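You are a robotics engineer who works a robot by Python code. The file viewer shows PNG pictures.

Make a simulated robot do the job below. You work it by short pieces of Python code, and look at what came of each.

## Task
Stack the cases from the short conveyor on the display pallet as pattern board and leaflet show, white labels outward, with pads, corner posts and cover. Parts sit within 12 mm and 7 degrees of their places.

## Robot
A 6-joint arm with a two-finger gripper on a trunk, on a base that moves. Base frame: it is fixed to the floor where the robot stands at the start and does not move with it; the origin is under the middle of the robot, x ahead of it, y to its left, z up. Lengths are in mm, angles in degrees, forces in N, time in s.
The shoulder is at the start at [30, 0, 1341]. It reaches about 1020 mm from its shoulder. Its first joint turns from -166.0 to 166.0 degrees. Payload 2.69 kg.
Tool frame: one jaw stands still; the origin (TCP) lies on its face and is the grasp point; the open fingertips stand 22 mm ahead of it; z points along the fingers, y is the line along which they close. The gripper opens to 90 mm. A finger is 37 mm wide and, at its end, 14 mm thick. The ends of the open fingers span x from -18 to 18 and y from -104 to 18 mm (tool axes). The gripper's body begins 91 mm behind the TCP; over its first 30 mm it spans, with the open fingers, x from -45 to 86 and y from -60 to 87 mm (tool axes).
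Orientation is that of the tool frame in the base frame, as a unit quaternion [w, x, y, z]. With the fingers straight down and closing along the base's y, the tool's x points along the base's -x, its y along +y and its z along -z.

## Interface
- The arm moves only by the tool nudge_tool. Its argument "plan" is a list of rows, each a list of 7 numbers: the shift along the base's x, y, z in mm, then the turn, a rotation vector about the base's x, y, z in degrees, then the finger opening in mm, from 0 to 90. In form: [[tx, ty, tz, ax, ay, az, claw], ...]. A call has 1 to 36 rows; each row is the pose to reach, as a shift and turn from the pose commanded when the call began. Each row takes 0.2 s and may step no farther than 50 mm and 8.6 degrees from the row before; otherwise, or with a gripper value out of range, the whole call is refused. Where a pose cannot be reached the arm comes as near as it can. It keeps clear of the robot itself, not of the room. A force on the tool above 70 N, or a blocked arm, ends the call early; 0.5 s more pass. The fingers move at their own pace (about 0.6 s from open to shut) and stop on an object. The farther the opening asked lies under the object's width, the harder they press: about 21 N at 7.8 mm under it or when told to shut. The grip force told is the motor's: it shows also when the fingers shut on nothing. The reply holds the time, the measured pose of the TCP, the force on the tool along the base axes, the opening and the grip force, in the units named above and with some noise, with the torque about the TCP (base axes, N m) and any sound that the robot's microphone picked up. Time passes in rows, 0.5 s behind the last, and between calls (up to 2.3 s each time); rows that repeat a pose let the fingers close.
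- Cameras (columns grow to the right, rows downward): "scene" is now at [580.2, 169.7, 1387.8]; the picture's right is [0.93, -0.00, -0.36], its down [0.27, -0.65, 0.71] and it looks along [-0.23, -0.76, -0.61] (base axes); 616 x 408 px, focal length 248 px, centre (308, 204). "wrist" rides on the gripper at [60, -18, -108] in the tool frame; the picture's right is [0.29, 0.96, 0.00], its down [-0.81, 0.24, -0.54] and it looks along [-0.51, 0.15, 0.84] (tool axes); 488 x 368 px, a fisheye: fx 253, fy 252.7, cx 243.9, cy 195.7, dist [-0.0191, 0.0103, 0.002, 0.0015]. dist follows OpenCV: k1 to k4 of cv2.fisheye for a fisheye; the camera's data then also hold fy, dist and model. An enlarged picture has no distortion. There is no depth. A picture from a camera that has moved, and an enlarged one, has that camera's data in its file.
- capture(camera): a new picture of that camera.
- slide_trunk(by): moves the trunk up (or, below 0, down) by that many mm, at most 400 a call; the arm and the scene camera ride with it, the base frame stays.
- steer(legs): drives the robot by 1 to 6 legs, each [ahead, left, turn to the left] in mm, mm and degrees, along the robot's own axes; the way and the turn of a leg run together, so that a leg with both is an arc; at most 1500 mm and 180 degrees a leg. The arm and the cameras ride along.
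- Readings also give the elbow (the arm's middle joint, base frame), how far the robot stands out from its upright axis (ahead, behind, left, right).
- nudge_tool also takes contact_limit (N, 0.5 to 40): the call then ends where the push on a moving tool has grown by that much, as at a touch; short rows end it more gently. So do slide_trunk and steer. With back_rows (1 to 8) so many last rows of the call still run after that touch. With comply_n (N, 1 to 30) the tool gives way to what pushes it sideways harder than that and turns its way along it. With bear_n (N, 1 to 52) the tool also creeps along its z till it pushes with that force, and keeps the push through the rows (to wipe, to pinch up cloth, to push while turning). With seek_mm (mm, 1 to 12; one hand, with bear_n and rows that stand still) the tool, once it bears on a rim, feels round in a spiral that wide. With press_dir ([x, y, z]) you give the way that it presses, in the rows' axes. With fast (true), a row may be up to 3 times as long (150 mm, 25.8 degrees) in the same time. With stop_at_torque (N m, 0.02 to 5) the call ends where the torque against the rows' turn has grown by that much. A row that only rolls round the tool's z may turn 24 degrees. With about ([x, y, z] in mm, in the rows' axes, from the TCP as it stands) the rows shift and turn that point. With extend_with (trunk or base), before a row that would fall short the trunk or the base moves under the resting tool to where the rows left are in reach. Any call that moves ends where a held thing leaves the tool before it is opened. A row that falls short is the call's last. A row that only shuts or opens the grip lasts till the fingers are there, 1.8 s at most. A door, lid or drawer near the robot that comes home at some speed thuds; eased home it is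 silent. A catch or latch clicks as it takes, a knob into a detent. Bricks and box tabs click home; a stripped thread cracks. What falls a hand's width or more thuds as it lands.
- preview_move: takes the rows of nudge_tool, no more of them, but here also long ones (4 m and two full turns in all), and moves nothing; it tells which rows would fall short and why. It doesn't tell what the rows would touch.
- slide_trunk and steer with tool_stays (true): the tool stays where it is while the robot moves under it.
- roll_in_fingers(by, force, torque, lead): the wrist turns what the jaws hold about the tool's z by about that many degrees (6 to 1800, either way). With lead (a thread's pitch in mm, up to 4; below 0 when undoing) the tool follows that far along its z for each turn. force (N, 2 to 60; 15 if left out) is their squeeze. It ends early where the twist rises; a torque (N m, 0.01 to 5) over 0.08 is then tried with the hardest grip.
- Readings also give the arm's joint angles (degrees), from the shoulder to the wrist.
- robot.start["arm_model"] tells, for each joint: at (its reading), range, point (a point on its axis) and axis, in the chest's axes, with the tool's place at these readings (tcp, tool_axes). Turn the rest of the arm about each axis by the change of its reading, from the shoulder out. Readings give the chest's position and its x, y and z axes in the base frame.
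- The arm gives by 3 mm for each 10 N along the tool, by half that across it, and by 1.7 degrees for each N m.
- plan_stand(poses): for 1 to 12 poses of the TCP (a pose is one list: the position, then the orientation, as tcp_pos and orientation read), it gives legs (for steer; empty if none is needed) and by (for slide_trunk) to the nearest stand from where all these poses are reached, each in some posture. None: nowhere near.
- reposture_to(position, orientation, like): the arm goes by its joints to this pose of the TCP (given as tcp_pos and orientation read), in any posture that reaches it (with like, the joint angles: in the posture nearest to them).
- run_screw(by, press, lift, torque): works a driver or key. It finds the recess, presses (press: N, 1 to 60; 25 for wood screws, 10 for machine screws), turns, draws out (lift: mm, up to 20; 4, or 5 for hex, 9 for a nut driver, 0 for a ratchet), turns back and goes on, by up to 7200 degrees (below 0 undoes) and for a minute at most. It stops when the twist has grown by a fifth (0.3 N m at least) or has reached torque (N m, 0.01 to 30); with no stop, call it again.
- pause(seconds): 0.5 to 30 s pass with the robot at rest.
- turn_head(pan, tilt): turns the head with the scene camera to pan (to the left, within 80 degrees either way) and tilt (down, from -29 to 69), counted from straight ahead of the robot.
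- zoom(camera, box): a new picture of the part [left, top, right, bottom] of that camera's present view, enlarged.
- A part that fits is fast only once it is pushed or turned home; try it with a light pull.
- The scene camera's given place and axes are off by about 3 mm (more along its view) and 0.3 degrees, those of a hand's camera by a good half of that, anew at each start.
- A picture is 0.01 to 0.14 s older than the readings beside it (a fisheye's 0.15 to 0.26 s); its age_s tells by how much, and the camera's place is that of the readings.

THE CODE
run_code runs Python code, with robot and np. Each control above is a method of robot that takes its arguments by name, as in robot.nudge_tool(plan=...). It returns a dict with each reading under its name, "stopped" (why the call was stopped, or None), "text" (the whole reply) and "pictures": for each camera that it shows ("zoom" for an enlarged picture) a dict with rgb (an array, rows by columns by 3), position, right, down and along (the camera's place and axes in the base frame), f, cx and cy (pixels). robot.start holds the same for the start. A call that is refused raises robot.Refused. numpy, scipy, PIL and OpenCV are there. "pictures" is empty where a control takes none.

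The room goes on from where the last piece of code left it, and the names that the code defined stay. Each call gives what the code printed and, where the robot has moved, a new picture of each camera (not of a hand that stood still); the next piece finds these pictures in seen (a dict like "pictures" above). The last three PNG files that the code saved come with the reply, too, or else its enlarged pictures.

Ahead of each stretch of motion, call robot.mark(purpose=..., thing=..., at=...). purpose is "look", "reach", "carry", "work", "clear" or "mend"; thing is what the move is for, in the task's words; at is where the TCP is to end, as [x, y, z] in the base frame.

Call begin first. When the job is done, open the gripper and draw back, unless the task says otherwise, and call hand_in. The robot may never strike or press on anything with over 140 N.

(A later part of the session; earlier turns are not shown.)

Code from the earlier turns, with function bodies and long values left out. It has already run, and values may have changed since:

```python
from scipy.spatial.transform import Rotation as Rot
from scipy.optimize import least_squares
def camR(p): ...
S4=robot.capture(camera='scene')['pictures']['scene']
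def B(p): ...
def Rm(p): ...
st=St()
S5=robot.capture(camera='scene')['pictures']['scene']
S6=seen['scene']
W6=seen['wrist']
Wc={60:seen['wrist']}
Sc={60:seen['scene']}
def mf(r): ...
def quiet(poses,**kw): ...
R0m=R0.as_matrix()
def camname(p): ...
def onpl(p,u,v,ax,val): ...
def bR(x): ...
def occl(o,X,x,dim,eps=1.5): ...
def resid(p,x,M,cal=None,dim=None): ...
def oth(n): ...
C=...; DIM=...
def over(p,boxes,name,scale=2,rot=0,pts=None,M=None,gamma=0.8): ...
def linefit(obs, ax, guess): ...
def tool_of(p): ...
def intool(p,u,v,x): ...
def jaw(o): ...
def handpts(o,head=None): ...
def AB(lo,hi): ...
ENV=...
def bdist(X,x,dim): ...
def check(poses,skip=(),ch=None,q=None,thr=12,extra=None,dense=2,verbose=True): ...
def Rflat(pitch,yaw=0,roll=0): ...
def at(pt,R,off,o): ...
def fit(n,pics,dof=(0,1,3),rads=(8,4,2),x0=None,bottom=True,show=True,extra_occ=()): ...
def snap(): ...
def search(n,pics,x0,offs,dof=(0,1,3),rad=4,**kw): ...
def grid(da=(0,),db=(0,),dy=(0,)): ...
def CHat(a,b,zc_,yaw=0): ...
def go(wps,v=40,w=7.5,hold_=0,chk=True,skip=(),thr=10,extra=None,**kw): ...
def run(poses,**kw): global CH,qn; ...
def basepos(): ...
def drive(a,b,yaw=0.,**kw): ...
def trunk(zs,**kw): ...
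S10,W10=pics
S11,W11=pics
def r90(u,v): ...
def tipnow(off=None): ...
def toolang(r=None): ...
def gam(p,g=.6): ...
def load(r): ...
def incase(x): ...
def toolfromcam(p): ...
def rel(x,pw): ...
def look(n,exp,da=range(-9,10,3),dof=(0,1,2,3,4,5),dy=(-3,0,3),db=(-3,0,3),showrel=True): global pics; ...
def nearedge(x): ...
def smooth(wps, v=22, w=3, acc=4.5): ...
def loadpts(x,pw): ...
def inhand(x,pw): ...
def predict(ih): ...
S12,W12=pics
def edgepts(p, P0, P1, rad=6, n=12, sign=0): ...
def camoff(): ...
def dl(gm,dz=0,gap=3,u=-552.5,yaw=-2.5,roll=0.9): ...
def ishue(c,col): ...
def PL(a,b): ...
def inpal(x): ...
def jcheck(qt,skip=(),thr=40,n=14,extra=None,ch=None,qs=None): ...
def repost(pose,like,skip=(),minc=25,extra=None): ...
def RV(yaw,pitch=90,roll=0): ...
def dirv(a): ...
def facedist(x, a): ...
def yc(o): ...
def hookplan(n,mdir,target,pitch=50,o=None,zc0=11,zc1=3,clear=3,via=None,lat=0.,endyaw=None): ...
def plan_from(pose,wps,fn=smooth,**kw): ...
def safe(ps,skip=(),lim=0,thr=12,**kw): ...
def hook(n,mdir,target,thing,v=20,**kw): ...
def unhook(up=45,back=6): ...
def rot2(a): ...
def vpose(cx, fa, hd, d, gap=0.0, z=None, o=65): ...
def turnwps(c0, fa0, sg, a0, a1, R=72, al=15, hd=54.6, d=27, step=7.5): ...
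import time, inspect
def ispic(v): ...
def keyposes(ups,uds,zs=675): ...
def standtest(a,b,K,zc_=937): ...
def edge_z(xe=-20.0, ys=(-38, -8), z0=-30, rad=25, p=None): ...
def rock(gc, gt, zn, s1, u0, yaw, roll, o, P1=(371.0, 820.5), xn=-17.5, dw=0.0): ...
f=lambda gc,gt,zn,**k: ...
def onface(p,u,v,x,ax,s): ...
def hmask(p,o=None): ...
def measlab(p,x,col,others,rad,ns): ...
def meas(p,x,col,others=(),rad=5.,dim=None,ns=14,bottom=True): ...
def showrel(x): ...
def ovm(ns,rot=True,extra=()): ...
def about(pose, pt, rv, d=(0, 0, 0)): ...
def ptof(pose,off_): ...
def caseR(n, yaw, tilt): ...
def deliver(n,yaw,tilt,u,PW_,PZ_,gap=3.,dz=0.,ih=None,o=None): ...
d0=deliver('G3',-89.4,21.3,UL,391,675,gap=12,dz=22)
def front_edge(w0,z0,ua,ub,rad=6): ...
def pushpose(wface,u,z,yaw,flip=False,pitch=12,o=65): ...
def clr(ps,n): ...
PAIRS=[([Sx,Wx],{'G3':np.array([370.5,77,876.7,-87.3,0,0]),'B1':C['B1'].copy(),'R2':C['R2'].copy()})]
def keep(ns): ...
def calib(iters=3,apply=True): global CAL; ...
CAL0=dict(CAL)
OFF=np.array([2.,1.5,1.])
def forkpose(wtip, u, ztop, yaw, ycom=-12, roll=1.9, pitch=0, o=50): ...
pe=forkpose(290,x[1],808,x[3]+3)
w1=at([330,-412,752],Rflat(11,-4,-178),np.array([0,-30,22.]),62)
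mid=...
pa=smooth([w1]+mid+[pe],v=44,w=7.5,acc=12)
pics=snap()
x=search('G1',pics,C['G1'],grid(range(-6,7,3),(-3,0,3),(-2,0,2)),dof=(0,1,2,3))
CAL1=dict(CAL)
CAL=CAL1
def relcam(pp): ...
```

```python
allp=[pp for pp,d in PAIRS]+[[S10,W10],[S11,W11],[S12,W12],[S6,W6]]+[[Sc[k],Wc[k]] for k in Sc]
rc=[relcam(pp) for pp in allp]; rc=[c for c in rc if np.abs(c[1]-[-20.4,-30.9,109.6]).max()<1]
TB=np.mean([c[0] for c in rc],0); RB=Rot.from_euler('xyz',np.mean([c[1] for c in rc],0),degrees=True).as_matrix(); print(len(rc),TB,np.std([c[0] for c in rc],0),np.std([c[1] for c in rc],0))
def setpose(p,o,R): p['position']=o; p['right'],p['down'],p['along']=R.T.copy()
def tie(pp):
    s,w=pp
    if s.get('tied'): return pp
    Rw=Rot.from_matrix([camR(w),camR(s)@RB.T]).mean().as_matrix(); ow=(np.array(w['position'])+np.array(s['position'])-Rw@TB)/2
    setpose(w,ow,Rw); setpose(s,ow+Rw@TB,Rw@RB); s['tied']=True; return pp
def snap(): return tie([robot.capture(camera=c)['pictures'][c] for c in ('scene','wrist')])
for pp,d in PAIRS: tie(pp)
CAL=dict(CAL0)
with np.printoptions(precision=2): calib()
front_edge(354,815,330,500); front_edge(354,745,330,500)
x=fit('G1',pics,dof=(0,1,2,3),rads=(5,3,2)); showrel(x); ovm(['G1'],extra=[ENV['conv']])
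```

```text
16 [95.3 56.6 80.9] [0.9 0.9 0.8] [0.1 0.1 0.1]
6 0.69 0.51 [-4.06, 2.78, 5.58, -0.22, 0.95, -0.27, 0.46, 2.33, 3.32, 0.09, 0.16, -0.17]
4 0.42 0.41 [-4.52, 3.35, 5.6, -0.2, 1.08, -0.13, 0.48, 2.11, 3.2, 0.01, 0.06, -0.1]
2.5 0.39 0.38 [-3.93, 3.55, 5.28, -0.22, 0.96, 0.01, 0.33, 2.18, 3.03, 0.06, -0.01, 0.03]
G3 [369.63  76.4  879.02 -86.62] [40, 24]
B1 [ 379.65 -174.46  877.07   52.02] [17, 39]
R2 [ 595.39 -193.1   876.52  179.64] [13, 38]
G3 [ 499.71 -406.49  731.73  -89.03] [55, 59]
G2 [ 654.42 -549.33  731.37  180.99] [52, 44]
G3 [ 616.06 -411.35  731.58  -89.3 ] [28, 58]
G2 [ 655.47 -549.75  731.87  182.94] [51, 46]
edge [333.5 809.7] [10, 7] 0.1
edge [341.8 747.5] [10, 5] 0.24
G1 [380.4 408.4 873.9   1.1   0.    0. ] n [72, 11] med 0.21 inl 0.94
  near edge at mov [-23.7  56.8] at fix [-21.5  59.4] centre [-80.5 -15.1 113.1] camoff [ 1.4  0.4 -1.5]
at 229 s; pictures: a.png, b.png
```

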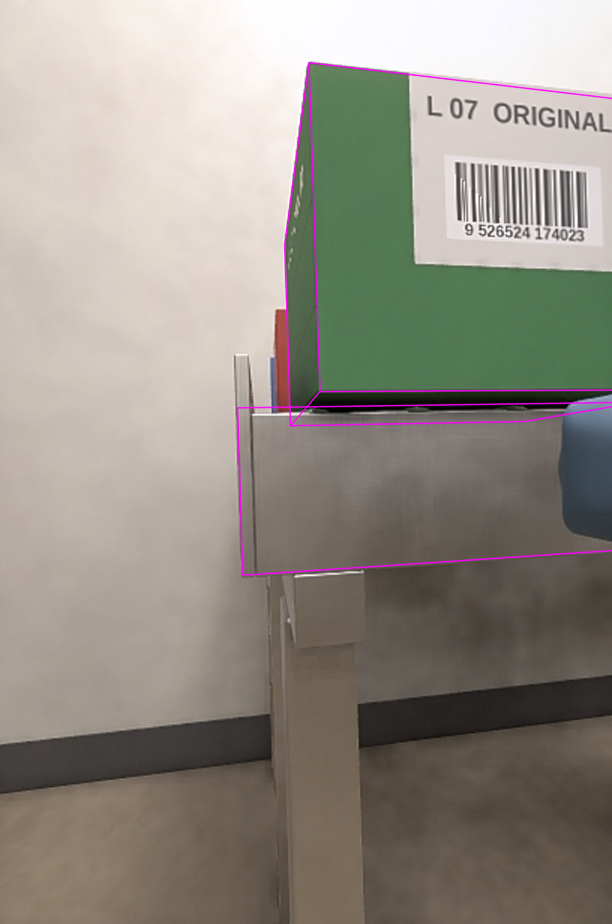

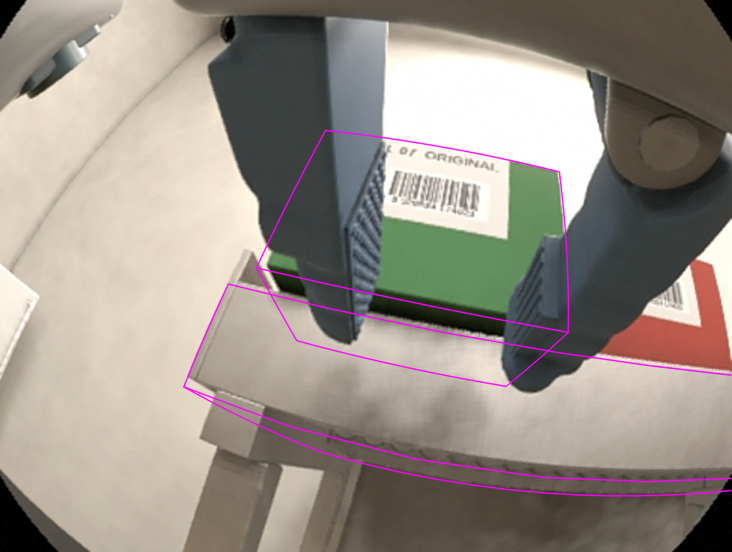

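```python
Z={'scene':np.zeros(6),'wrist':np.zeros(6)}; CAL2=dict(CAL); CAL=Z
def fit1(p,n,x,d,dof=(0,1,2,3)):
    x=x.copy(); dof=list(dof); o_=[(d[k],DIM) for k in d if k!=n]
    for rad in (9,6,4,2.5):
        M=meas(p,x,n[0],o_,rad,ns=20)
        if len(M)<8: return None,0,0
        xs=x.copy()
        def f(v):
            y=xs.copy(); y[dof]=v; return np.r_[resid(p,y,M),(v-xs[dof])*.02]
        s=least_squares(f,x[dof],loss='cauchy',f_scale=max(.5,rad/4)); x[dof]=s.x
    sd=np.sqrt(np.diag(np.linalg.inv(s.jac.T@s.jac)))*.4
    return x,len(M),sd
for i,n in [(0,'G3'),(1,'G3'),(2,'G3'),(5,'G3'),(5,'G2'),(6,'G1'),(3,'G3'),(3,'B2'),(4,'R2')]:
    pp,d=PAIRS[i]; a,na,sa=fit1(pp[0],n,d[n],d); b,nb,sb=fit1(pp[1],n,d[n],d); Tr,Rr=tool_of(pp[1])
    if a is None or b is None: print(i,n,'few'); continue
    print(i,n,'S',a[:4],na,sa,'W',b[:4],nb,sb,'room',(a-b)[:4],'tool',(a-b)[:3]@Rr)
CAL=CAL2
```

```text
0 G3 S [373.6  76.4 880.3 -87.5] 63 [0.1 0.2 0.3 0.1] W [369.8  78.6 878.6 -86.8] 37 [0.1 0.2 0.1 0.1] room [ 3.8 -2.2  1.7 -0.6] tool [-2.3  3.7 -1.7]
1 G3 S [ 492.3 -411.5  731.2  -89.2] 83 [0.2 0.1 0.1 0.1] W [ 499.3 -405.3  735.2  -89.1] 80 [0.2 0.2 0.1 0.2] room [-7.  -6.2 -3.9 -0.1] tool [-5.2  6.8 -5.5]
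2 G3 S [ 608.4 -415.9  730.9  -88.9] 46 [0.4 0.3 0.1 0.3] W [ 615.7 -409.6  734.8  -88.8] 78 [0.2 0.2 0.1 0.2] room [-7.3 -6.3 -3.8 -0.1] tool [-5.1  6.9 -5.8]
5 G3 S [ 618.7 -414.5  731.6  -88.7] 53 [0.3 0.3 0.1 0.2] W [ 625.5 -408.   734.9  -89. ] 92 [0.2 0.2 0.1 0.2] room [-6.8 -6.5 -3.3  0.3] tool [-4.5  7.1 -5.3]
5 G2 S [ 646.7 -553.8  732.8  180. ] 64 [0.2 0.2 0.1 0.3] W [ 655.  -546.8  736.2  181.1] 99 [0.3 0.3 0.1 0.3] room [-8.3 -7.  -3.4 -1. ] tool [-4.9  7.7 -6.8]
6 G1 S [378.7 412.9 876.    1.5] 105 [0.3 0.1 0.1 0.1] W [385.  405.  877.3   0.5] 32 [0.3 0.3 0.2 0.3] room [-6.3  7.9 -1.3  0.9] tool [ 1.5  8.2 -5.8]
3 G3 S [593.   29.9 879.3  -2. ] 87 [0.1 0.2 0.4 0.1] W [595.2  23.4 880.5  -1.8] 48 [0.2 0.4 1.  0.1] room [-2.2  6.4 -1.3 -0.2] tool [2.2 6.4 1.3]
3 B2 S [592.2 223.5 881.8   2.6] 67 [0.1 0.1 0.4 0.1] W [594.2 217.6 875.5   2.7] 79 [0.2 0.3 0.9 0.2] room [-2.   5.9  6.3 -0.1] tool [ 2.   5.9 -6.4]
4 R2 S [ 595.  -161.   882.3  180.1] 82 [0.1 0.4 0.8 0.1] W [ 597.6 -167.   879.   180.6] 97 [0.1 0.1 0.6 0.1] room [-2.6  6.   3.3 -0.5] tool [ 2.6  6.  -3.3]
at 229 s; pictures: none, as the robot has not moved
```

```python
def cam(p,cal=None):
    c=np.array((cal or CAL)[camname(p)],float); R=camR(p) if 'R_' not in p else p['R_']
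    if len(c)>6:
        g=-R[2,0]; c=c[:6]+np.array([c[6]*g,0,0,0,c[7]*g,0])
    o=np.array(p['position'],float)+R@c[:3]
    return R0m.T@o, R0m.T@R@Rot.from_rotvec(np.radians(c[3:])).as_matrix()
def calib(rads=(7,4,2.5),show=0):
    global CAL
    items=[(pp,n,np.array(x,float),d) for pp,d in PAIRS for n,x in d.items()]
    for rad in rads:
        D=[[meas(p,x,n[0],[(d[k],DIM) for k in d if k!=n],rad) for p in pp] for pp,n,x,d in items]
        xs=np.array([it[2][:4] for it in items]); c0=np.r_[CAL['scene'],CAL['wrist']]
        sig=np.array([3,3,5,.4,.4,.4,3,1.5,1.7,1.7,2.5,.17,.17,.17])
        def f(v):
            cal={'scene':v[:8],'wrist':v[8:14]}; out=[v[:14]/sig*0.6]
            for i,(pp,n,x,d) in enumerate(items):
                y=x.copy(); y[:4]=v[14+4*i:18+4*i]; out.append((y[:4]-xs[i])*.02); out.append([(y[2]-min((731.8,851.3,876.7,970.8),key=lambda z:abs(z-y[2])))*.4])
                out+=[resid(p,y,M,cal) for p,M in zip(pp,D[i]) if len(M)]
            return np.concatenate(out)
        v0=np.r_[c0,xs.ravel()]; e0=np.mean(np.abs(f(v0)))
        s=least_squares(f,v0,loss='cauchy',f_scale=max(.5,rad/4))
        for i,it in enumerate(items): it[2][:4]=s.x[14+4*i:18+4*i]
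        CAL={'scene':s.x[:8].copy(),'wrist':s.x[8:14].copy()}; print(rad,round(e0,2),np.mean(np.abs(s.fun)).round(2),s.x[:14].round(2).tolist())
    for it,d in zip(items,D):
        if show and min(len(m) for m in d)>20 and it[0][0] is not S4 and it[0][0] is not S5: print(it[1],it[2][:4],[len(m) for m in d])
CAL={'scene':np.r_[-2.5,3,5.5,-.2,.6,-.1,1.3,.8],'wrist':np.array([.2,1,2,0,.1,0])}
calib(show=1)
front_edge(354,815,330,500); front_edge(354,745,330,500)
x=fit('G1',pics,dof=(0,1,2,3),rads=(5,3,2)); showrel(x); ovm(['G1'],extra=[ENV['conv']])
```

```text
7 1.09 0.55 [-1.45, 3.29, 5.94, -0.26, 0.75, -0.11, -4.9, 0.58, 0.68, 1.44, 2.68, -0.07, -0.07, -0.11]
4 0.38 0.36 [-1.19, 4.08, 6.22, -0.2, 0.82, -0.12, -3.5, -0.01, 0.45, 1.69, 2.63, -0.11, -0.09, -0.13]
2.5 0.35 0.34 [0.59, 4.36, 6.1, -0.21, 0.66, -0.16, -5.0, 0.04, 0.23, 1.63, 2.62, -0.14, -0.11, -0.11]
G3 [369.   73.  879.3 -87. ] [40, 22]
G3 [ 499.1 -405.8  731.9  -89. ] [59, 64]
G2 [ 653.7 -548.1  732.3  182.1] [50, 59]
G3 [ 615.4 -410.5  731.7  -89.1] [30, 58]
G2 [ 656.5 -549.1  732.3  181.4] [55, 52]
G3 [ 625.3 -408.2  731.9  -88.4] [37, 71]
G2 [ 656.3 -549.3  732.1  181.3] [48, 45]
edge [161.5 733. ] [0, 7] 0.0
edge [161.5 733. ] [0, 7] 0.0
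G1 [384.6 407.  880.2   1.5   0.    0. ] n [44, 19] med 0.18 inl 0.97
  near edge at mov [-30.   61.3] at fix [-27.9  63.5] centre [-86.9 -16.5 117.3] camoff [ 1.4  0.4 -1.5]
at 229 s; pictures: a.png, b.png
```

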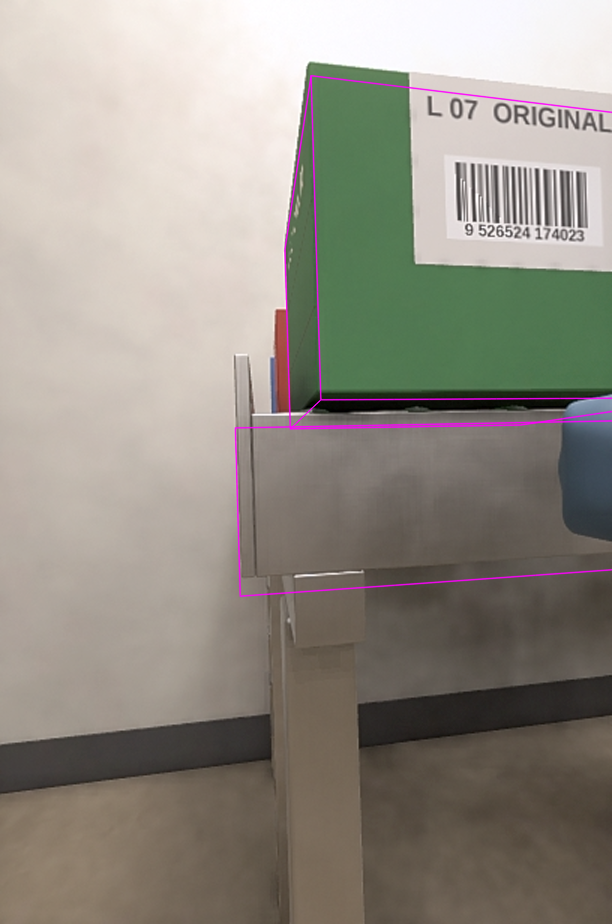

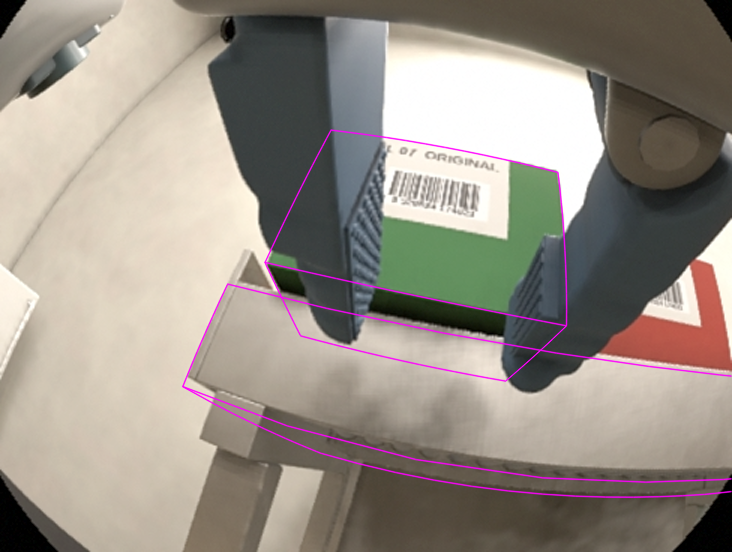

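```python
CAL={'scene':np.r_[-3.,4,6,-.2,.7,-.1,-1.35,-.84],'wrist':np.array([.2,1.2,2.3,0,0,0])}
PAIRS[6][1]['G1']=np.array([383,408,877,1.2,0,0.])
calib(rads=(5,3,2.5),show=1)
front_edge(354,815,330,500); front_edge(354,745,330,500)
x=fit('G1',pics,dof=(0,1,2,3),rads=(5,3,2),x0=PAIRS[6][1]['G1']); showrel(x); ovm(['G1'],extra=[ENV['conv']])
```

```text
5 1.15 0.43 [-1.5, 3.73, 5.94, -0.28, 0.84, -0.09, -2.56, -0.31, 0.73, 1.69, 2.26, -0.11, -0.16, -0.12]
3 0.36 0.34 [0.08, 4.22, 6.02, -0.23, 0.73, -0.09, -4.37, -0.08, 0.33, 1.4, 2.47, -0.17, -0.15, -0.07]
2.5 0.32 0.31 [1.64, 4.45, 6.11, -0.21, 0.59, -0.14, -6.24, 0.16, 0.25, 1.28, 2.5, -0.2, -0.16, -0.09]
G3 [ 499.2 -405.7  732.   -89. ] [57, 63]
G2 [ 654.5 -547.4  732.1  182.7] [53, 60]
G3 [ 615.7 -411.5  732.   -90. ] [31, 59]
G2 [ 656.6 -549.   732.2  181.4] [53, 48]
G3 [ 625.3 -408.1  731.9  -88.4] [37, 68]
G2 [ 656.6 -549.3  732.   181. ] [53, 57]
edge [353.8 818.9] [6, 7] 0.13
edge [161.6 732.7] [0, 5] 0.0
G1 [385.3 406.7 880.4   1.6   0.    0. ] n [40, 14] med 0.17 inl 0.93
  near edge at mov [-30.2  62. ] at fix [-28.1  64.2] centre [-87.1 -16.8 117.9] camoff [ 1.4  0.4 -1.5]
at 229 s; pictures: a.png, b.png
```

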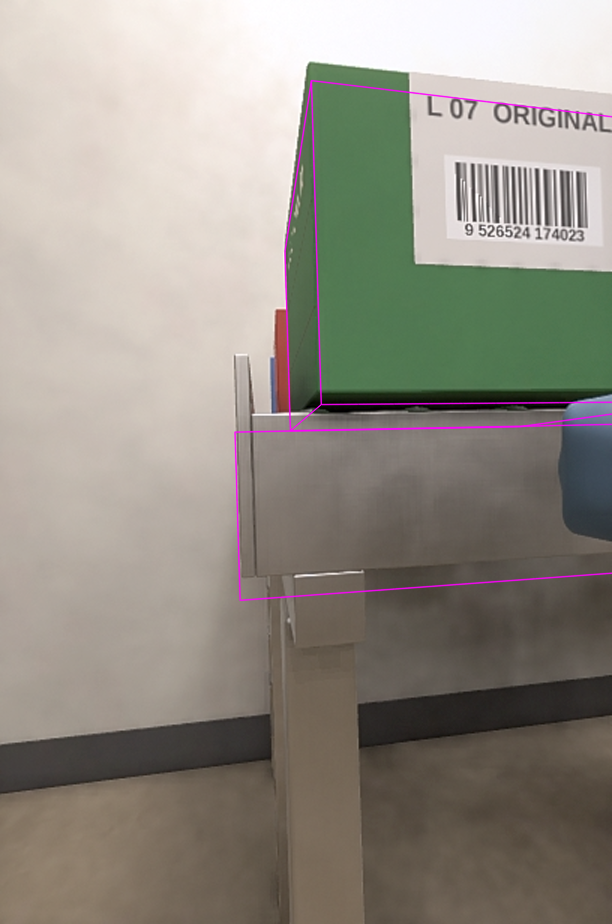

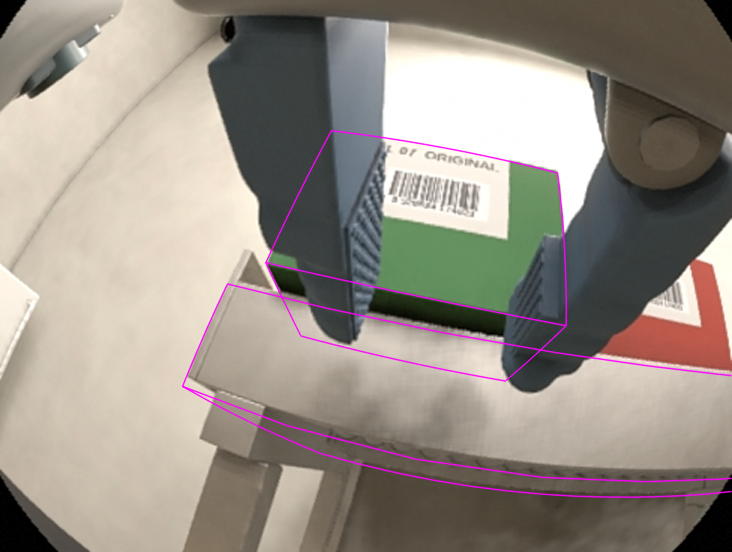

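```python
CAL={'scene':np.zeros(8),'wrist':np.zeros(6)}
CD=[]
def addcal(pp,n,d):
    out=[]
    for p in pp:
        x0=d[n].copy(); best=None
        for dd in [(0,0,0),(-5,0,0),(0,4,0),(0,-4,0)]:
            x,nn,sd=fit1(p,n,x0+np.r_[dd,0,0,0],d)
            if x is None: continue
            M=meas(p,x,n[0],[(d[k],DIM) for k in d if k!=n],2.5,ns=20)
            if len(M): 
                M=M[np.abs(resid(p,x,M))<1.0]
                if best is None or len(M)>len(best): best=M
        out.append(best)
    if all(m is not None and len(m)>20 for m in out): CD.append((pp,n,d[n].copy(),out))
for pp,d in PAIRS:
    for n in d: addcal(pp,n,d)
print([(c[1],len(c[3][0]),len(c[3][1])) for c in CD])
def solvecal():
    global CAL
    sig=np.array([3,3,5,.4,.4,.4,1.,.5,1.7,1.7,2.5,.17,.17,.17]); mu=np.zeros(14); mu[6:8]=[-1.35,-.84]
    def f(v):
        cal={'scene':v[:8],'wrist':v[8:14]}; out=[(v[:14]-mu)/sig*.6]
        for i,(pp,n,x,Ms) in enumerate(CD):
            y=x.copy(); y[:4]=v[14+4*i:18+4*i]; out.append([(y[2]-min((731.8,851.3,876.7,970.8),key=lambda z:abs(z-y[2])))*.4])
            out+=[resid(p,y,M,cal)*min(1,np.sqrt(40/len(M))) for p,M in zip(pp,Ms)]
        return np.concatenate(out)
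    s=least_squares(f,np.r_[mu,np.array([c[2][:4] for c in CD]).ravel()],loss='soft_l1',f_scale=1.)
    CAL={'scene':s.x[:8].copy(),'wrist':s.x[8:14].copy()}; print(np.mean(np.abs(s.fun)).round(2),s.x[:14].round(2).tolist())
    for i,(pp,n,x,Ms) in enumerate(CD):
        y=x.copy(); y[:4]=s.x[14+4*i:18+4*i]
        if pp[0] is not S4 and pp[0] is not S5: print(n,y[:4],[np.abs(resid(p,y,M)).mean().round(2) for p,M in zip(pp,Ms)])
solvecal()
front_edge(354,815,330,500); front_edge(354,745,330,500)
x=fit('G1',pics,dof=(0,1,2,3),rads=(5,3,2),x0=PAIRS[6][1]['G1']); showrel(x); ovm(['G1'],extra=[ENV['conv']])
```

```text
[('G3', 67, 38), ('B1', 23, 57), ('R2', 29, 53), ('G3', 84, 77), ('G2', 69, 71), ('G3', 45, 86), ('G2', 73, 76), ('R3', 148, 101), ('G4', 141, 103), ('B4', 98, 104), ('B3', 71, 62), ('B2', 67, 72), ('R4', 82, 87), ('R1', 101, 78), ('G1', 65, 77), ('B1', 77, 21), ('G3', 87, 48), ('R2', 45, 89), ('R3', 106, 52), ('G4', 69, 120), ('B3', 75, 57), ('B2', 44, 81), ('R1', 28, 67), ('G2', 39, 53), ('B1', 27, 82), ('G3', 76, 103), ('R2', 79, 86), ('G3', 51, 85), ('G2', 78, 80), ('G1', 106, 33)]
0.32 [-1.08, 4.06, 5.38, -0.27, 0.69, -0.01, -3.32, 0.01, 0.44, 2.4, 2.22, 0.03, -0.19, -0.07]
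G3 [369.6  74.9 878.2 -87. ] [np.float64(0.66), np.float64(0.79)]
B1 [ 378.9 -175.9  876.9   52.1] [np.float64(0.28), np.float64(0.25)]
R2 [ 594.1 -192.6  877.2  179.7] [np.float64(0.43), np.float64(0.26)]
G3 [ 498.5 -405.9  732.2  -89. ] [np.float64(0.32), np.float64(0.37)]
G2 [ 654.5 -545.5  732.8  185.7] [np.float64(0.48), np.float64(0.68)]
G3 [ 614.5 -410.4  732.2  -88.9] [np.float64(0.41), np.float64(0.54)]
G2 [ 656.3 -549.3  732.4  181.5] [np.float64(0.36), np.float64(0.47)]
G3 [ 624.3 -408.3  732.4  -88.3] [np.float64(0.38), np.float64(0.43)]
G2 [ 656.2 -549.2  732.2  181.7] [np.float64(0.36), np.float64(0.43)]
G1 [384.4 407.  880.4   1.6] [np.float64(0.44), np.float64(0.49)]
edge [350.1 817.4] [10, 7] 0.13
edge [353.8 749.1] [6, 2] 0.13
G1 [383.6 407.2 880.2   1.5   0.    0. ] n [69, 16] med 0.23 inl 0.96
  near edge at mov [-30.   60.2] at fix [-27.9  62.5] centre [-86.9 -16.3 116.3] camoff [ 1.4  0.4 -1.5]
at 229 s; pictures: a.png, b.png
```

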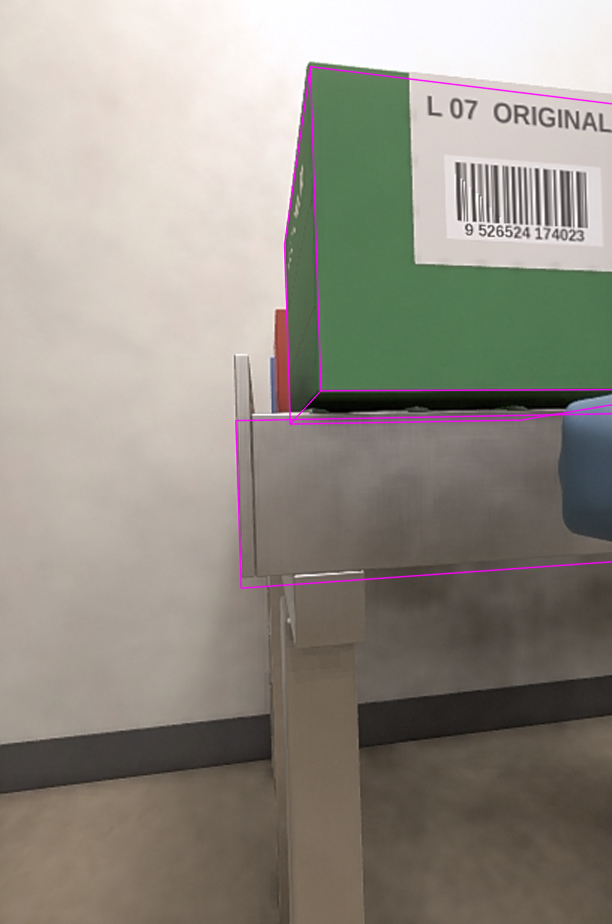

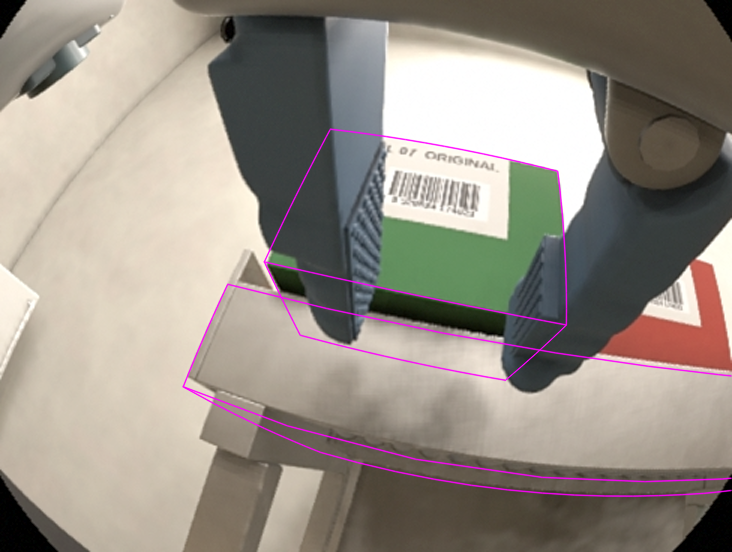

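```python
def cam(p,cal=None):
    c=np.array((cal or CAL)[camname(p)],float); R=camR(p)
    o=R0m.T@(np.array(p['position'],float)+R@c[:3])
    if len(c)>6: o=o+c[6:9]
    return o, R0m.T@R@Rot.from_rotvec(np.radians(c[3:6])).as_matrix()
def solvecal():
    global CAL
    sig=np.array([3,3,5,.4,.4,.4,3,3,3,1.7,1.7,2.5,.17,.17,.17]); mu=np.zeros(15)
    def f(v):
        cal={'scene':v[:9],'wrist':v[9:15]}; out=[(v[:15]-mu)/sig*.6]
        for i,(pp,n,x,Ms) in enumerate(CD):
            y=x.copy(); y[:4]=v[15+4*i:19+4*i]; out.append([(y[2]-min((731.8,851.3,876.7,970.8),key=lambda z:abs(z-y[2])))*.1])
            out+=[resid(p,y,M,cal)*min(1,np.sqrt(40/len(M))) for p,M in zip(pp,Ms)]
        return np.concatenate(out)
    s=least_squares(f,np.r_[mu,np.array([c[2][:4] for c in CD]).ravel()],loss='soft_l1',f_scale=1.)
    CAL={'scene':s.x[:9].copy(),'wrist':s.x[9:15].copy()}; print(np.mean(np.abs(s.fun)).round(2),s.x[:15].round(2).tolist())
    for i,(pp,n,x,Ms) in enumerate(CD):
        y=x.copy(); y[:4]=s.x[15+4*i:19+4*i]
        if (pp[0] is not S4 and pp[0] is not S5) or n=='B2': print(n,y[:4],[float(np.abs(resid(p,y,M)).mean().round(2)) for p,M in zip(pp,Ms)])
solvecal()
front_edge(354,818,330,500); front_edge(354,748,330,500)
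x=fit('G1',pics,dof=(0,1,2,3),rads=(5,3,2),x0=PAIRS[6][1]['G1']); showrel(x)
Mw=np.array([[0.2889,0.9573,0.0],[-0.8091,0.2441,-0.5346],[-0.5118,0.1545,0.8451]]).T
print('wrist shift vs first calibration, tool axes',Mw@(CAL['wrist'][:3]-CAL0['wrist'][:3]))
```

```text
0.28 [-0.92, 3.38, 6.98, -0.47, 0.43, -0.1, 1.86, 0.83, 3.4, 0.77, 0.67, 1.71, -0.13, -0.22, -0.18]
G3 [369.9  76.6 877.7 -87.1] [0.26, 0.38]
B1 [ 379.1 -175.4  876.5   52.4] [0.43, 0.31]
R2 [ 596.3 -192.3  876.2  179.7] [0.36, 0.19]
G3 [ 499.6 -405.3  733.1  -88.7] [0.21, 0.24]
G2 [ 656.7 -545.1  733.5  184.2] [0.3, 0.45]
G3 [ 615.7 -409.7  733.   -88.4] [0.26, 0.33]
G2 [ 658.6 -548.6  733.2  180.7] [0.35, 0.38]
B2 [596.4 216.4 876.9   2.9] [0.27, 0.72]
B2 [596.3 217.  874.9   3.1] [0.14, 0.17]
G3 [ 625.7 -407.6  733.2  -88.1] [0.3, 0.28]
G2 [ 658.4 -548.7  733.   180.4] [0.2, 0.35]
G1 [386.1 407.9 879.9   1.1] [0.31, 0.76]
edge [351.3 816.7] [9, 8] 0.16
edge [350.9 750.6] [9, 9] 0.2
G1 [385.4 408.3 879.3   1.    0.    0. ] n [69, 15] med 0.15 inl 0.99
  near edge at mov [-29.2  61.7] at fix [-27.   64.5] centre [-86.  -15.3 118.1] camoff [ 1.4  0.4 -1.5]
wrist shift vs first calibration, tool axes [-0.7  1.1 -0. ]
at 229 s; pictures: none, as the robot has not moved
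```

```python
exec(inspect.getsource(tool_of).replace('[62.6,-18.1,-107.6]','[61.1,-18.4,-107.2]')) if False else None
def tool_of(p):
    Mw=np.array([[0.2889,0.9573,0.0],[-0.8091,0.2441,-0.5346],[-0.5118,0.1545,0.8451]]).T
    U_,_,V_=np.linalg.svd(Mw); Mw=U_@V_; Rt=R0m.T@camR(p)@Mw.T
    return R0m.T@np.array(p['position'])-Rt@np.array([61.1,-18.4,-107.2]),Rt
def railw(x,ua,ub):
    # rail face from the wrist picture, its top being 3.4 under the case's bottom
    zt=x[2]-DIM[2]/2-3.4; obs=[o for o in edgepts(pics[1],[354,ua,zt],[354,ub,zt],5,24) if hmask(o[0])[int(o[2]),int(o[1])]==0]
    return float(np.median([onpl(*o,2,zt)[0] for o in obs])),len(obs)
showrel(x); rw,nn=railw(x,x[1]-80,x[1]+80); print(rw,nn)
OFF=camoff(); zb=x[2]-DIM[2]/2
p1=forkpose(rw-2,x[1],zb-6,x[3]+2.7); p2=forkpose(rw-2.5,x[1],zb+9,x[3]+2.7)
pa=smooth([p1],v=22,acc=7); pb=plan_from(pa[-1],[p2],v=7,acc=5)
robot.mark(purpose='reach',thing='green case at the rail',at=list(map(float,p1[0]))); r=quiet(pa)
assert np.linalg.norm(r['force'])<4
robot.mark(purpose='carry',thing='green case',at=list(map(float,d0[0]))); r=quiet(pb+[pb[-1]]*2); print(load(r),toolang())
pics=snap(); x=search('G1',pics,x+[2,0,4,0,4,0],grid(range(-6,7,3),(-3,0,3),(-2,0,2)),dof=(0,1,2,3,4,5)); showrel(x)
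```

```text
near edge at mov [-30.7  62.1] at fix [-28.5  64.9] centre [-87.5 -15.6 118.5] camoff [1.9 0.1 0. ]
353.54659807991163 10
tcp [327.9 416.9 797.2] cmd [329.4 416.8 798.4] F [-4.9 -1.3 -1.9] T [ 23. -75. -70.] o 49.3 g 0.1 
Traceback (most recent call last):
  File "code135", line 15, in <module>
    assert np.linalg.norm(r['force'])<4
           ^^^^^^^^^^^^^^^^^^^^^^^^^^^^
AssertionError
at 231 s; pictures: scene, wrist
```

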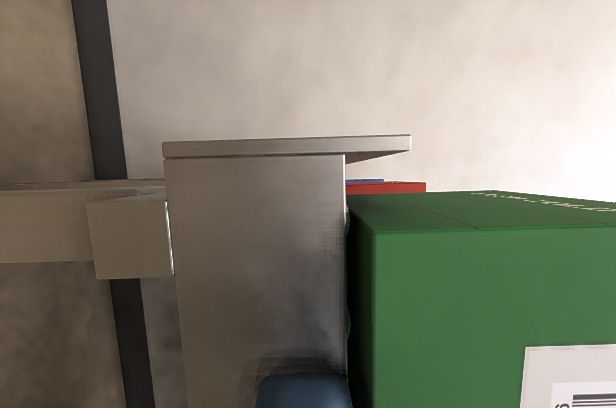

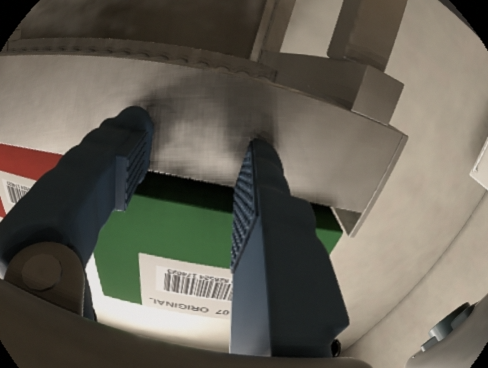

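```python
pb=smooth([(st.p+B([-3,0,1]),st.R,50),(p2[0]+B([-2.5,0,0]),st.R,50)],v=7,acc=5)
robot.mark(purpose='carry',thing='green case',at=list(map(float,d0[0]))); r=quiet(pb+[pb[-1]]*2); print(load(r),toolang())
pics=snap(); x=search('G1',pics,x+[2,0,4,0,4,0],grid(range(-6,7,3),(-3,0,3),(-2,0,2)),dof=(0,1,2,3,4,5)); showrel(x)
```

```text
tcp [326.8 415.7 811.4] cmd [326.4 416.8 813.4] F [ 0.6  0.1 -5.5] T [123. 134.  10.] o 50.1 g 1.1 
Fz -5.5 y -22 z 24 [3.5 0.3 2.1]
G1 [389.4 408.2 884.1   1.    4.3  -0. ] n [57, 36] med 0.13 inl 1.0
  near edge at mov [-19.4   2.7] at fix [-17.    5.5] centre [-71.7  -8.5  63.5] camoff [1.1 1.4 0.5]
at 232 s; pictures: scene, wrist
```

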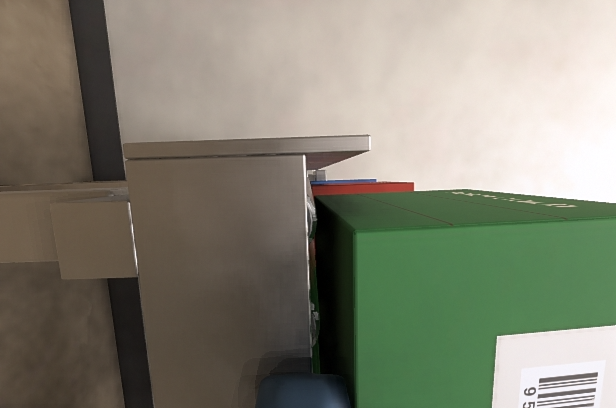

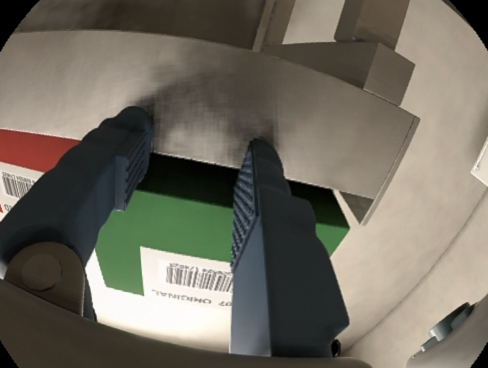

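```python
cur=(st.p,st.R,st.o); axk=dirv(1.0)
w0=about(cur,ptof(cur,[-16,-25,15]),axk*0.3); w1=(w0[0]-B(axk*33),w0[1],50)
pc=smooth([w0,w1],v=7,w=1,acc=3)
r=quiet(pc); print(load(r),toolang())
pics=snap(); x=search('G1',pics,x+[-30,0,0,0,0,0],grid(range(-6,13,3),(-3,0,3),(-4,-2,0,2,4)),dof=(0,1,2,3,4,5)); showrel(x)
```

```text
tcp [293.2 417.  813. ] cmd [293.4 416.3 813.5] F [ 2.   1.6 -5.4] T [276. 130. 120.] o 48.9 g 0.0 
Fz -5.4 y -51 z 24 [3.7 0.3 2.3]
G1 [372.9 407.6 883.5  -7.5   4.3  -0. ] n [40, 36] med 0.17 inl 1.0
  near edge at mov [-18.4  10.9] at fix [-15.7  23.6] centre [-70.6 -10.3  79.5] camoff [ 0.8  0.7 -0.1]
at 234 s; pictures: scene, wrist
```

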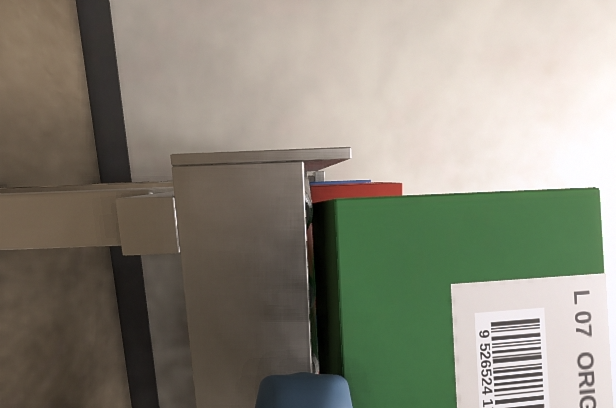

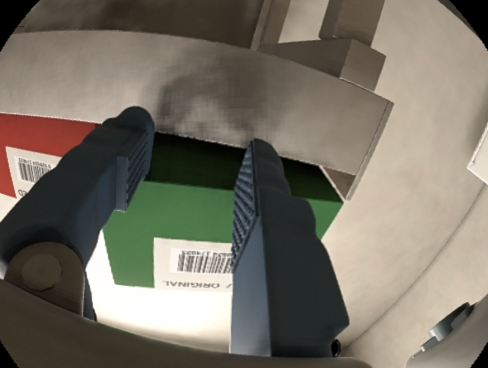

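```python
cur=(st.p,st.R,st.o)
w1=about(cur,ptof(cur,[-18,-57,12]),axk*-1.0,[1,0,-13]); w2=(w1[0]+B(axk*30.5),w1[1],50)
pa=smooth([w1],v=5,acc=3); pb=plan_from(pa[-1],[w2],v=12,acc=5)
print(Rm(w2[0]))
robot.mark(purpose='mend',thing='green case slipped on the fingertips: take a deeper bite',at=list(map(float,w2[0])))
r=quiet(pa+pb); print(load(r),toolang())
pics=snap(); x=search('G1',pics,np.array([369,407.6,879,-7.5,0,0]),grid(range(-9,10,3),(-3,0,3),(-2,0,2)),dof=(0,1,2,3,4,5)); showrel(x)
```

```text
[324.9 416.6 799.5]
tcp [325.1 415.7 799. ] cmd [324.9 416.6 799.5] F [-0.2  0.4 -0.4] T [28.  6. 30.] o 49.8 g 0.2 
Fz -0.4 y 0 z 0 [3.6 0.2 1.2]
G1 [368.3 408.4 880.4  -6.7  -1.5   0.1] n [14, 23] med 0.14 inl 1.0
  near edge at mov [-22.4 -18.7] at fix [-21.2  -7.1] centre [-81.3  -8.   43.7] camoff [0.9 1.3 0.1]
at 236 s; pictures: scene, wrist
```

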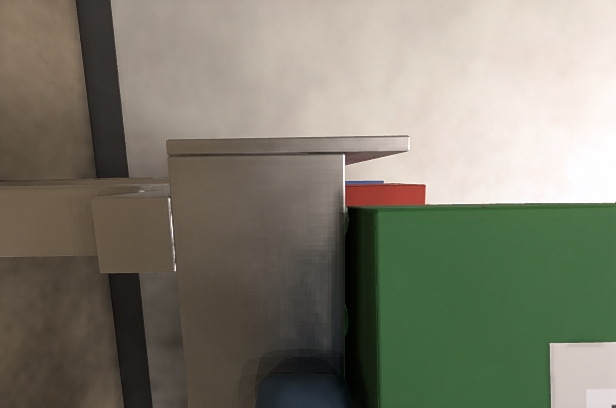

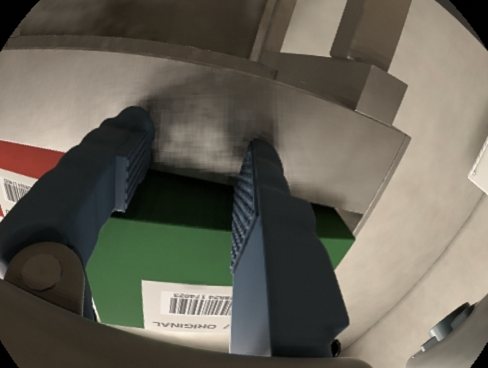

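```python
cur=(st.p,st.R,st.o)
w1=about(cur,ptof(cur,[-15.4,7,18]),axk*2.8,[0,0,11.5]); w2=(w1[0]-B(axk*20),w1[1],50)
pa=smooth([w1],v=6,w=2,acc=4); pb=plan_from(pa[-1],[w2],v=7,acc=3)
robot.mark(purpose='carry',thing='green case',at=list(map(float,d0[0])))
r=quiet(pa+[pa[-1]]+pb); print(load(r),toolang())
pics=snap(); x=search('G1',pics,np.array([354,407.6,883,-1,3.5,0]),grid(range(-9,10,3),(-3,0,3),(-6,-3,0,3)),dof=(0,1,2,3,4,5)); showrel(x)
```

```text
tcp [306.2 416.4 808.7] cmd [304.9 417.  810.7] F [ 1.1 -0.6 -7.2] T [-16. 177.   0.] o 49.8 g 0.1 
Fz -7.2 y 2 z 25 [ 3.7 -0.   3.7]
G1 [360.6 407.7 882.5  -2.6   3.3  -0. ] n [55, 39] med 0.12 inl 1.0
  near edge at mov [-21.4  -8.1] at fix [-17.2  -1.1] centre [-73.2  -6.5  55.2] camoff [-0.1  1.6  0.8]
at 239 s; pictures: scene, wrist
```

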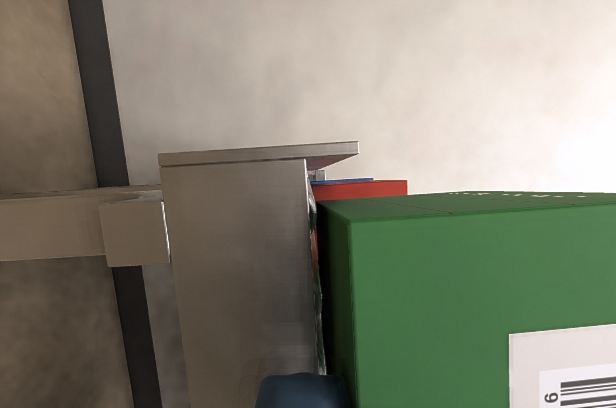

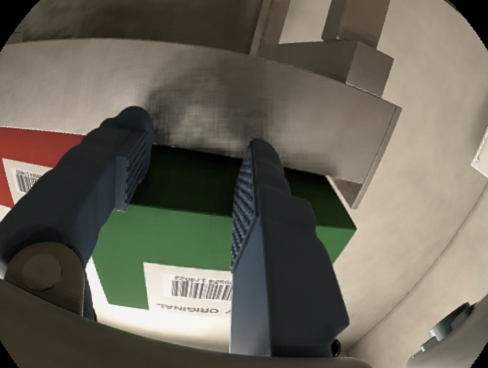

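```python
pb=smooth([(st.p-B(axk*12),st.R,50)],v=4,acc=2)
r=quiet(pb); print(load(r))
pics=snap(); x=search('G1',pics,x+[-8,0,0,2,0,0],grid(range(-6,7,3),(-3,0,3),(-3,0,3)),dof=(0,1,2,3,4,5)); showrel(x)
def nedge(x):
    Q=rel(x,pics[1]); near=Q[:4][np.argsort(Q[:4,2])[:2]]; near=near[np.argsort(near[:,1])]
    return lambda y:near[0]+(near[1]-near[0])*(y-near[0,1])/(near[1,1]-near[0,1])
zn=nedge(x)(7)[2]; cur=(st.p,st.R,st.o); Nw=ptof(cur,[-15.4,7,zn]); print(zn,Nw)
assert x[0]-58*np.sin(np.radians(x[4]))<359 and zn<8
ty=toolang()[0]; dyaw=(x[3]+3)-ty; adv=min(zn+22,325.3-Rm(st.p)[0]-1.5); print(dyaw,adv)
w1=about(cur,Nw,axk*-2.0,[0,0,-9]); w2=about(w1,Nw+[0,0,-9],[0,-3,dyaw],[0,0,-8])
w3=about(w2,Nw+[0,0,-17],[0,-2,0],dirv(x[3])*adv+[0,0,-1.5])
pa=smooth([w1,w2],v=6,w=2,acc=4); pb=plan_from(pa[-1],[w3],v=8,acc=4)
print([ptof(w,[15.4,7,24.5]).round(1) for w in (w1,w2,w3)])
r=quiet(pa+pb); print(load(r),toolang())
pics=snap(); x=search('G1',pics,np.array([340,x[1],875,x[3],-10,0]),grid(range(-9,10,3),(-3,0,3),(-3,0,3)),dof=(0,1,2,3,4,5)); showrel(x); ovm(['G1'])
```

```text
tcp [293.4 416.1 808.9] cmd [292.9 416.8 810.7] F [ 1.2 -0.3 -6.6] T [-79. 135. -20.] o 49.8 g 0.1 
Fz -6.6 y 12 z 20
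G1 [352.2 409.5 882.6  -0.5   3.2  -0. ] n [59, 40] med 0.12 inl 1.0
  near edge at mov [-21.1  -2.5] at fix [-17.    2.1] centre [-73.   -6.1  58.9] camoff [-0.1  0.3  0.7]
2.1367587366058585 [294.6 422.8 826.5]
-1.04575877358132 24.13675873660586
[array([316.8, 425.3, 786.8]), array([318.5, 424.9, 780. ]), array([343.6, 424.7, 779.3])]
tcp [316.6 416.  791.9] cmd [318.3 416.1 792.3] F [-1.3  0.4 -4.5] T [ -15. -169.    0.] o 49.8 g 0.0 
Fz -4.5 y 3 z -38 [ 2.6 -5.1  1.7]
G1 [335.6 409.5 873.9  -1.2 -12.4   0.2] n [27, 29] med 0.08 inl 0.97
  near edge at mov [-17.4 -23.9] at fix [-15.3 -19.8] centre [-80.3  -4.8  26.2] camoff [1.7 0.2 0.6]
at 243 s; pictures: scene, wrist, a.png, b.png
```

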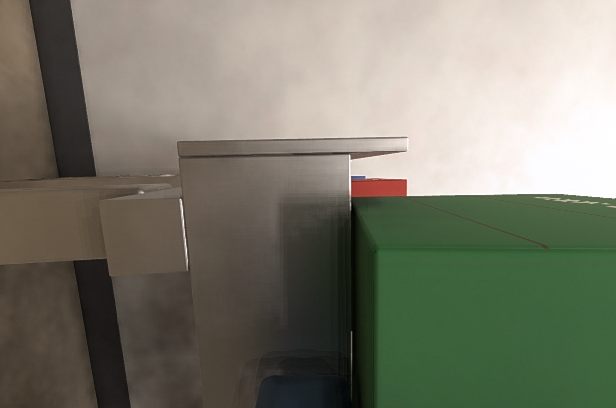

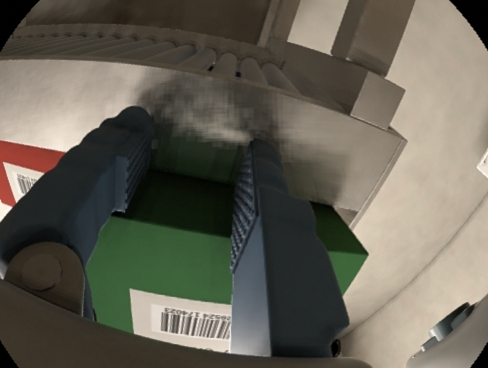

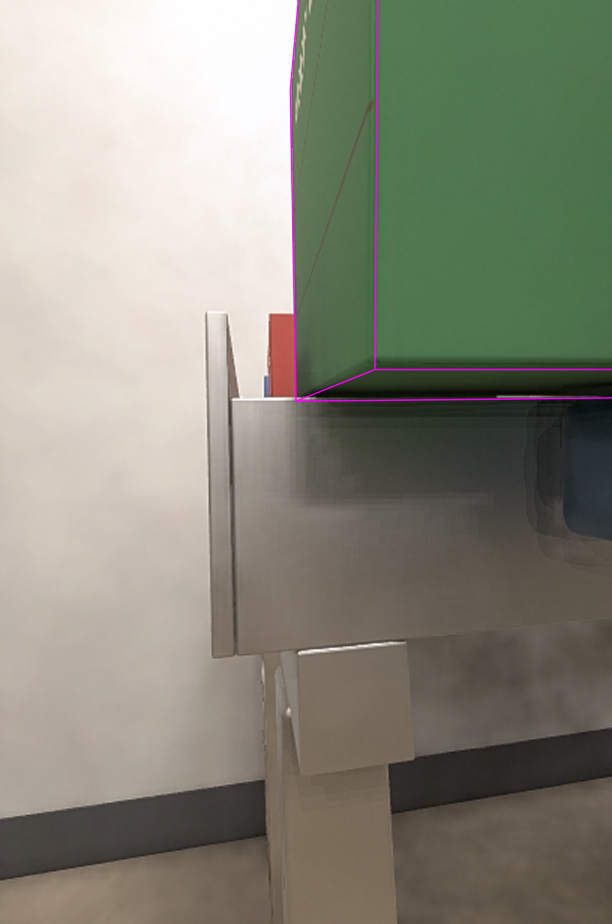

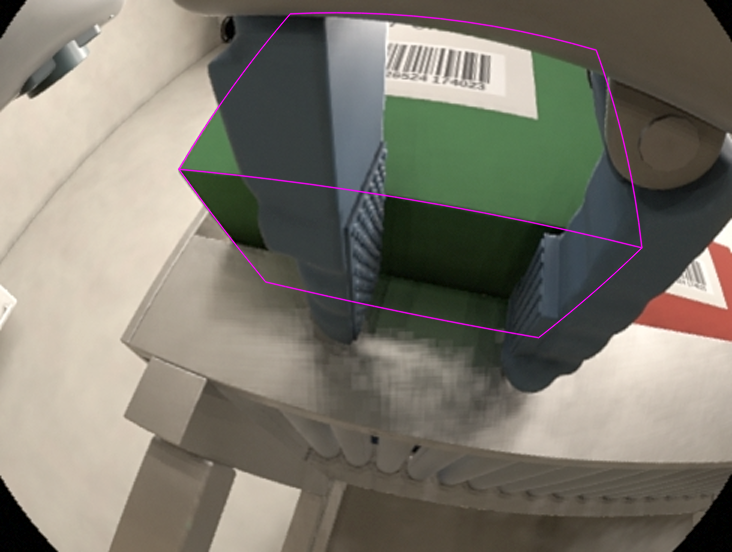

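```python
cur=(st.p,st.R,st.o); N0=ptof(cur,[-15.4,7,-19.8]); print(N0)
w1=about(cur,N0,[0,-13,0],[-2.5,0,-12]); w2=about(w1,N0+[-2.5,0,-12],[0,-5.5,0],[-2,0,0]); w3=(w2[0]+B([-9,0,16]),w2[1],50)
print([ptof(w,[15.4,7,24.5]).round(1) for w in (w1,w2,w3)])
pa=smooth([w1,w2,w3],v=7,w=2.5,acc=3); safe(pa,skip=('G1',),lim=-3)
r=quiet(pa+[pa[-1]]*2); print(load(r),toolang())
pics=snap(); x=search('G1',pics,np.array([312,x[1],885,x[3],-23,0]),grid(range(-9,10,3),(-3,0,3),(-3,0,3)),dof=(0,1,2,3,4,5)); showrel(x); ovm(['G1'])
```

```text
[296.9 421.6 806.1]
[array([345.9, 424.7, 778.5]), array([345.2, 424.7, 783.5]), array([336.2, 424.7, 799.5])]
rows 13 ikerr 0.0 jmargin 28 minJ5 70 maxdq 2 qend [-48.  77.   0.  68.  41. -87. -23.] near {'conv': (6.3, 'mov', 7)}
tcp [308.8 417.1 802.1] cmd [308.  416.1 803.8] F [  0.1   0.2 -10.9] T [ 59. -74.  20.] o 49.8 g 0.1 
Fz -10.9 y -5 z -7 [  2.7 -23.6   0.7]
G1 [306.2 411.3 882.8  -1.3 -23.7   0.1] n [39, 31] med 0.18 inl 1.0
  near edge at mov [-18.3 -25.5] at fix [-15.6 -21.5] centre [-74.3  -4.1  32.3] camoff [ 1.8 -0.5  2. ]
at 246 s; pictures: scene, wrist, a.png, b.png
```

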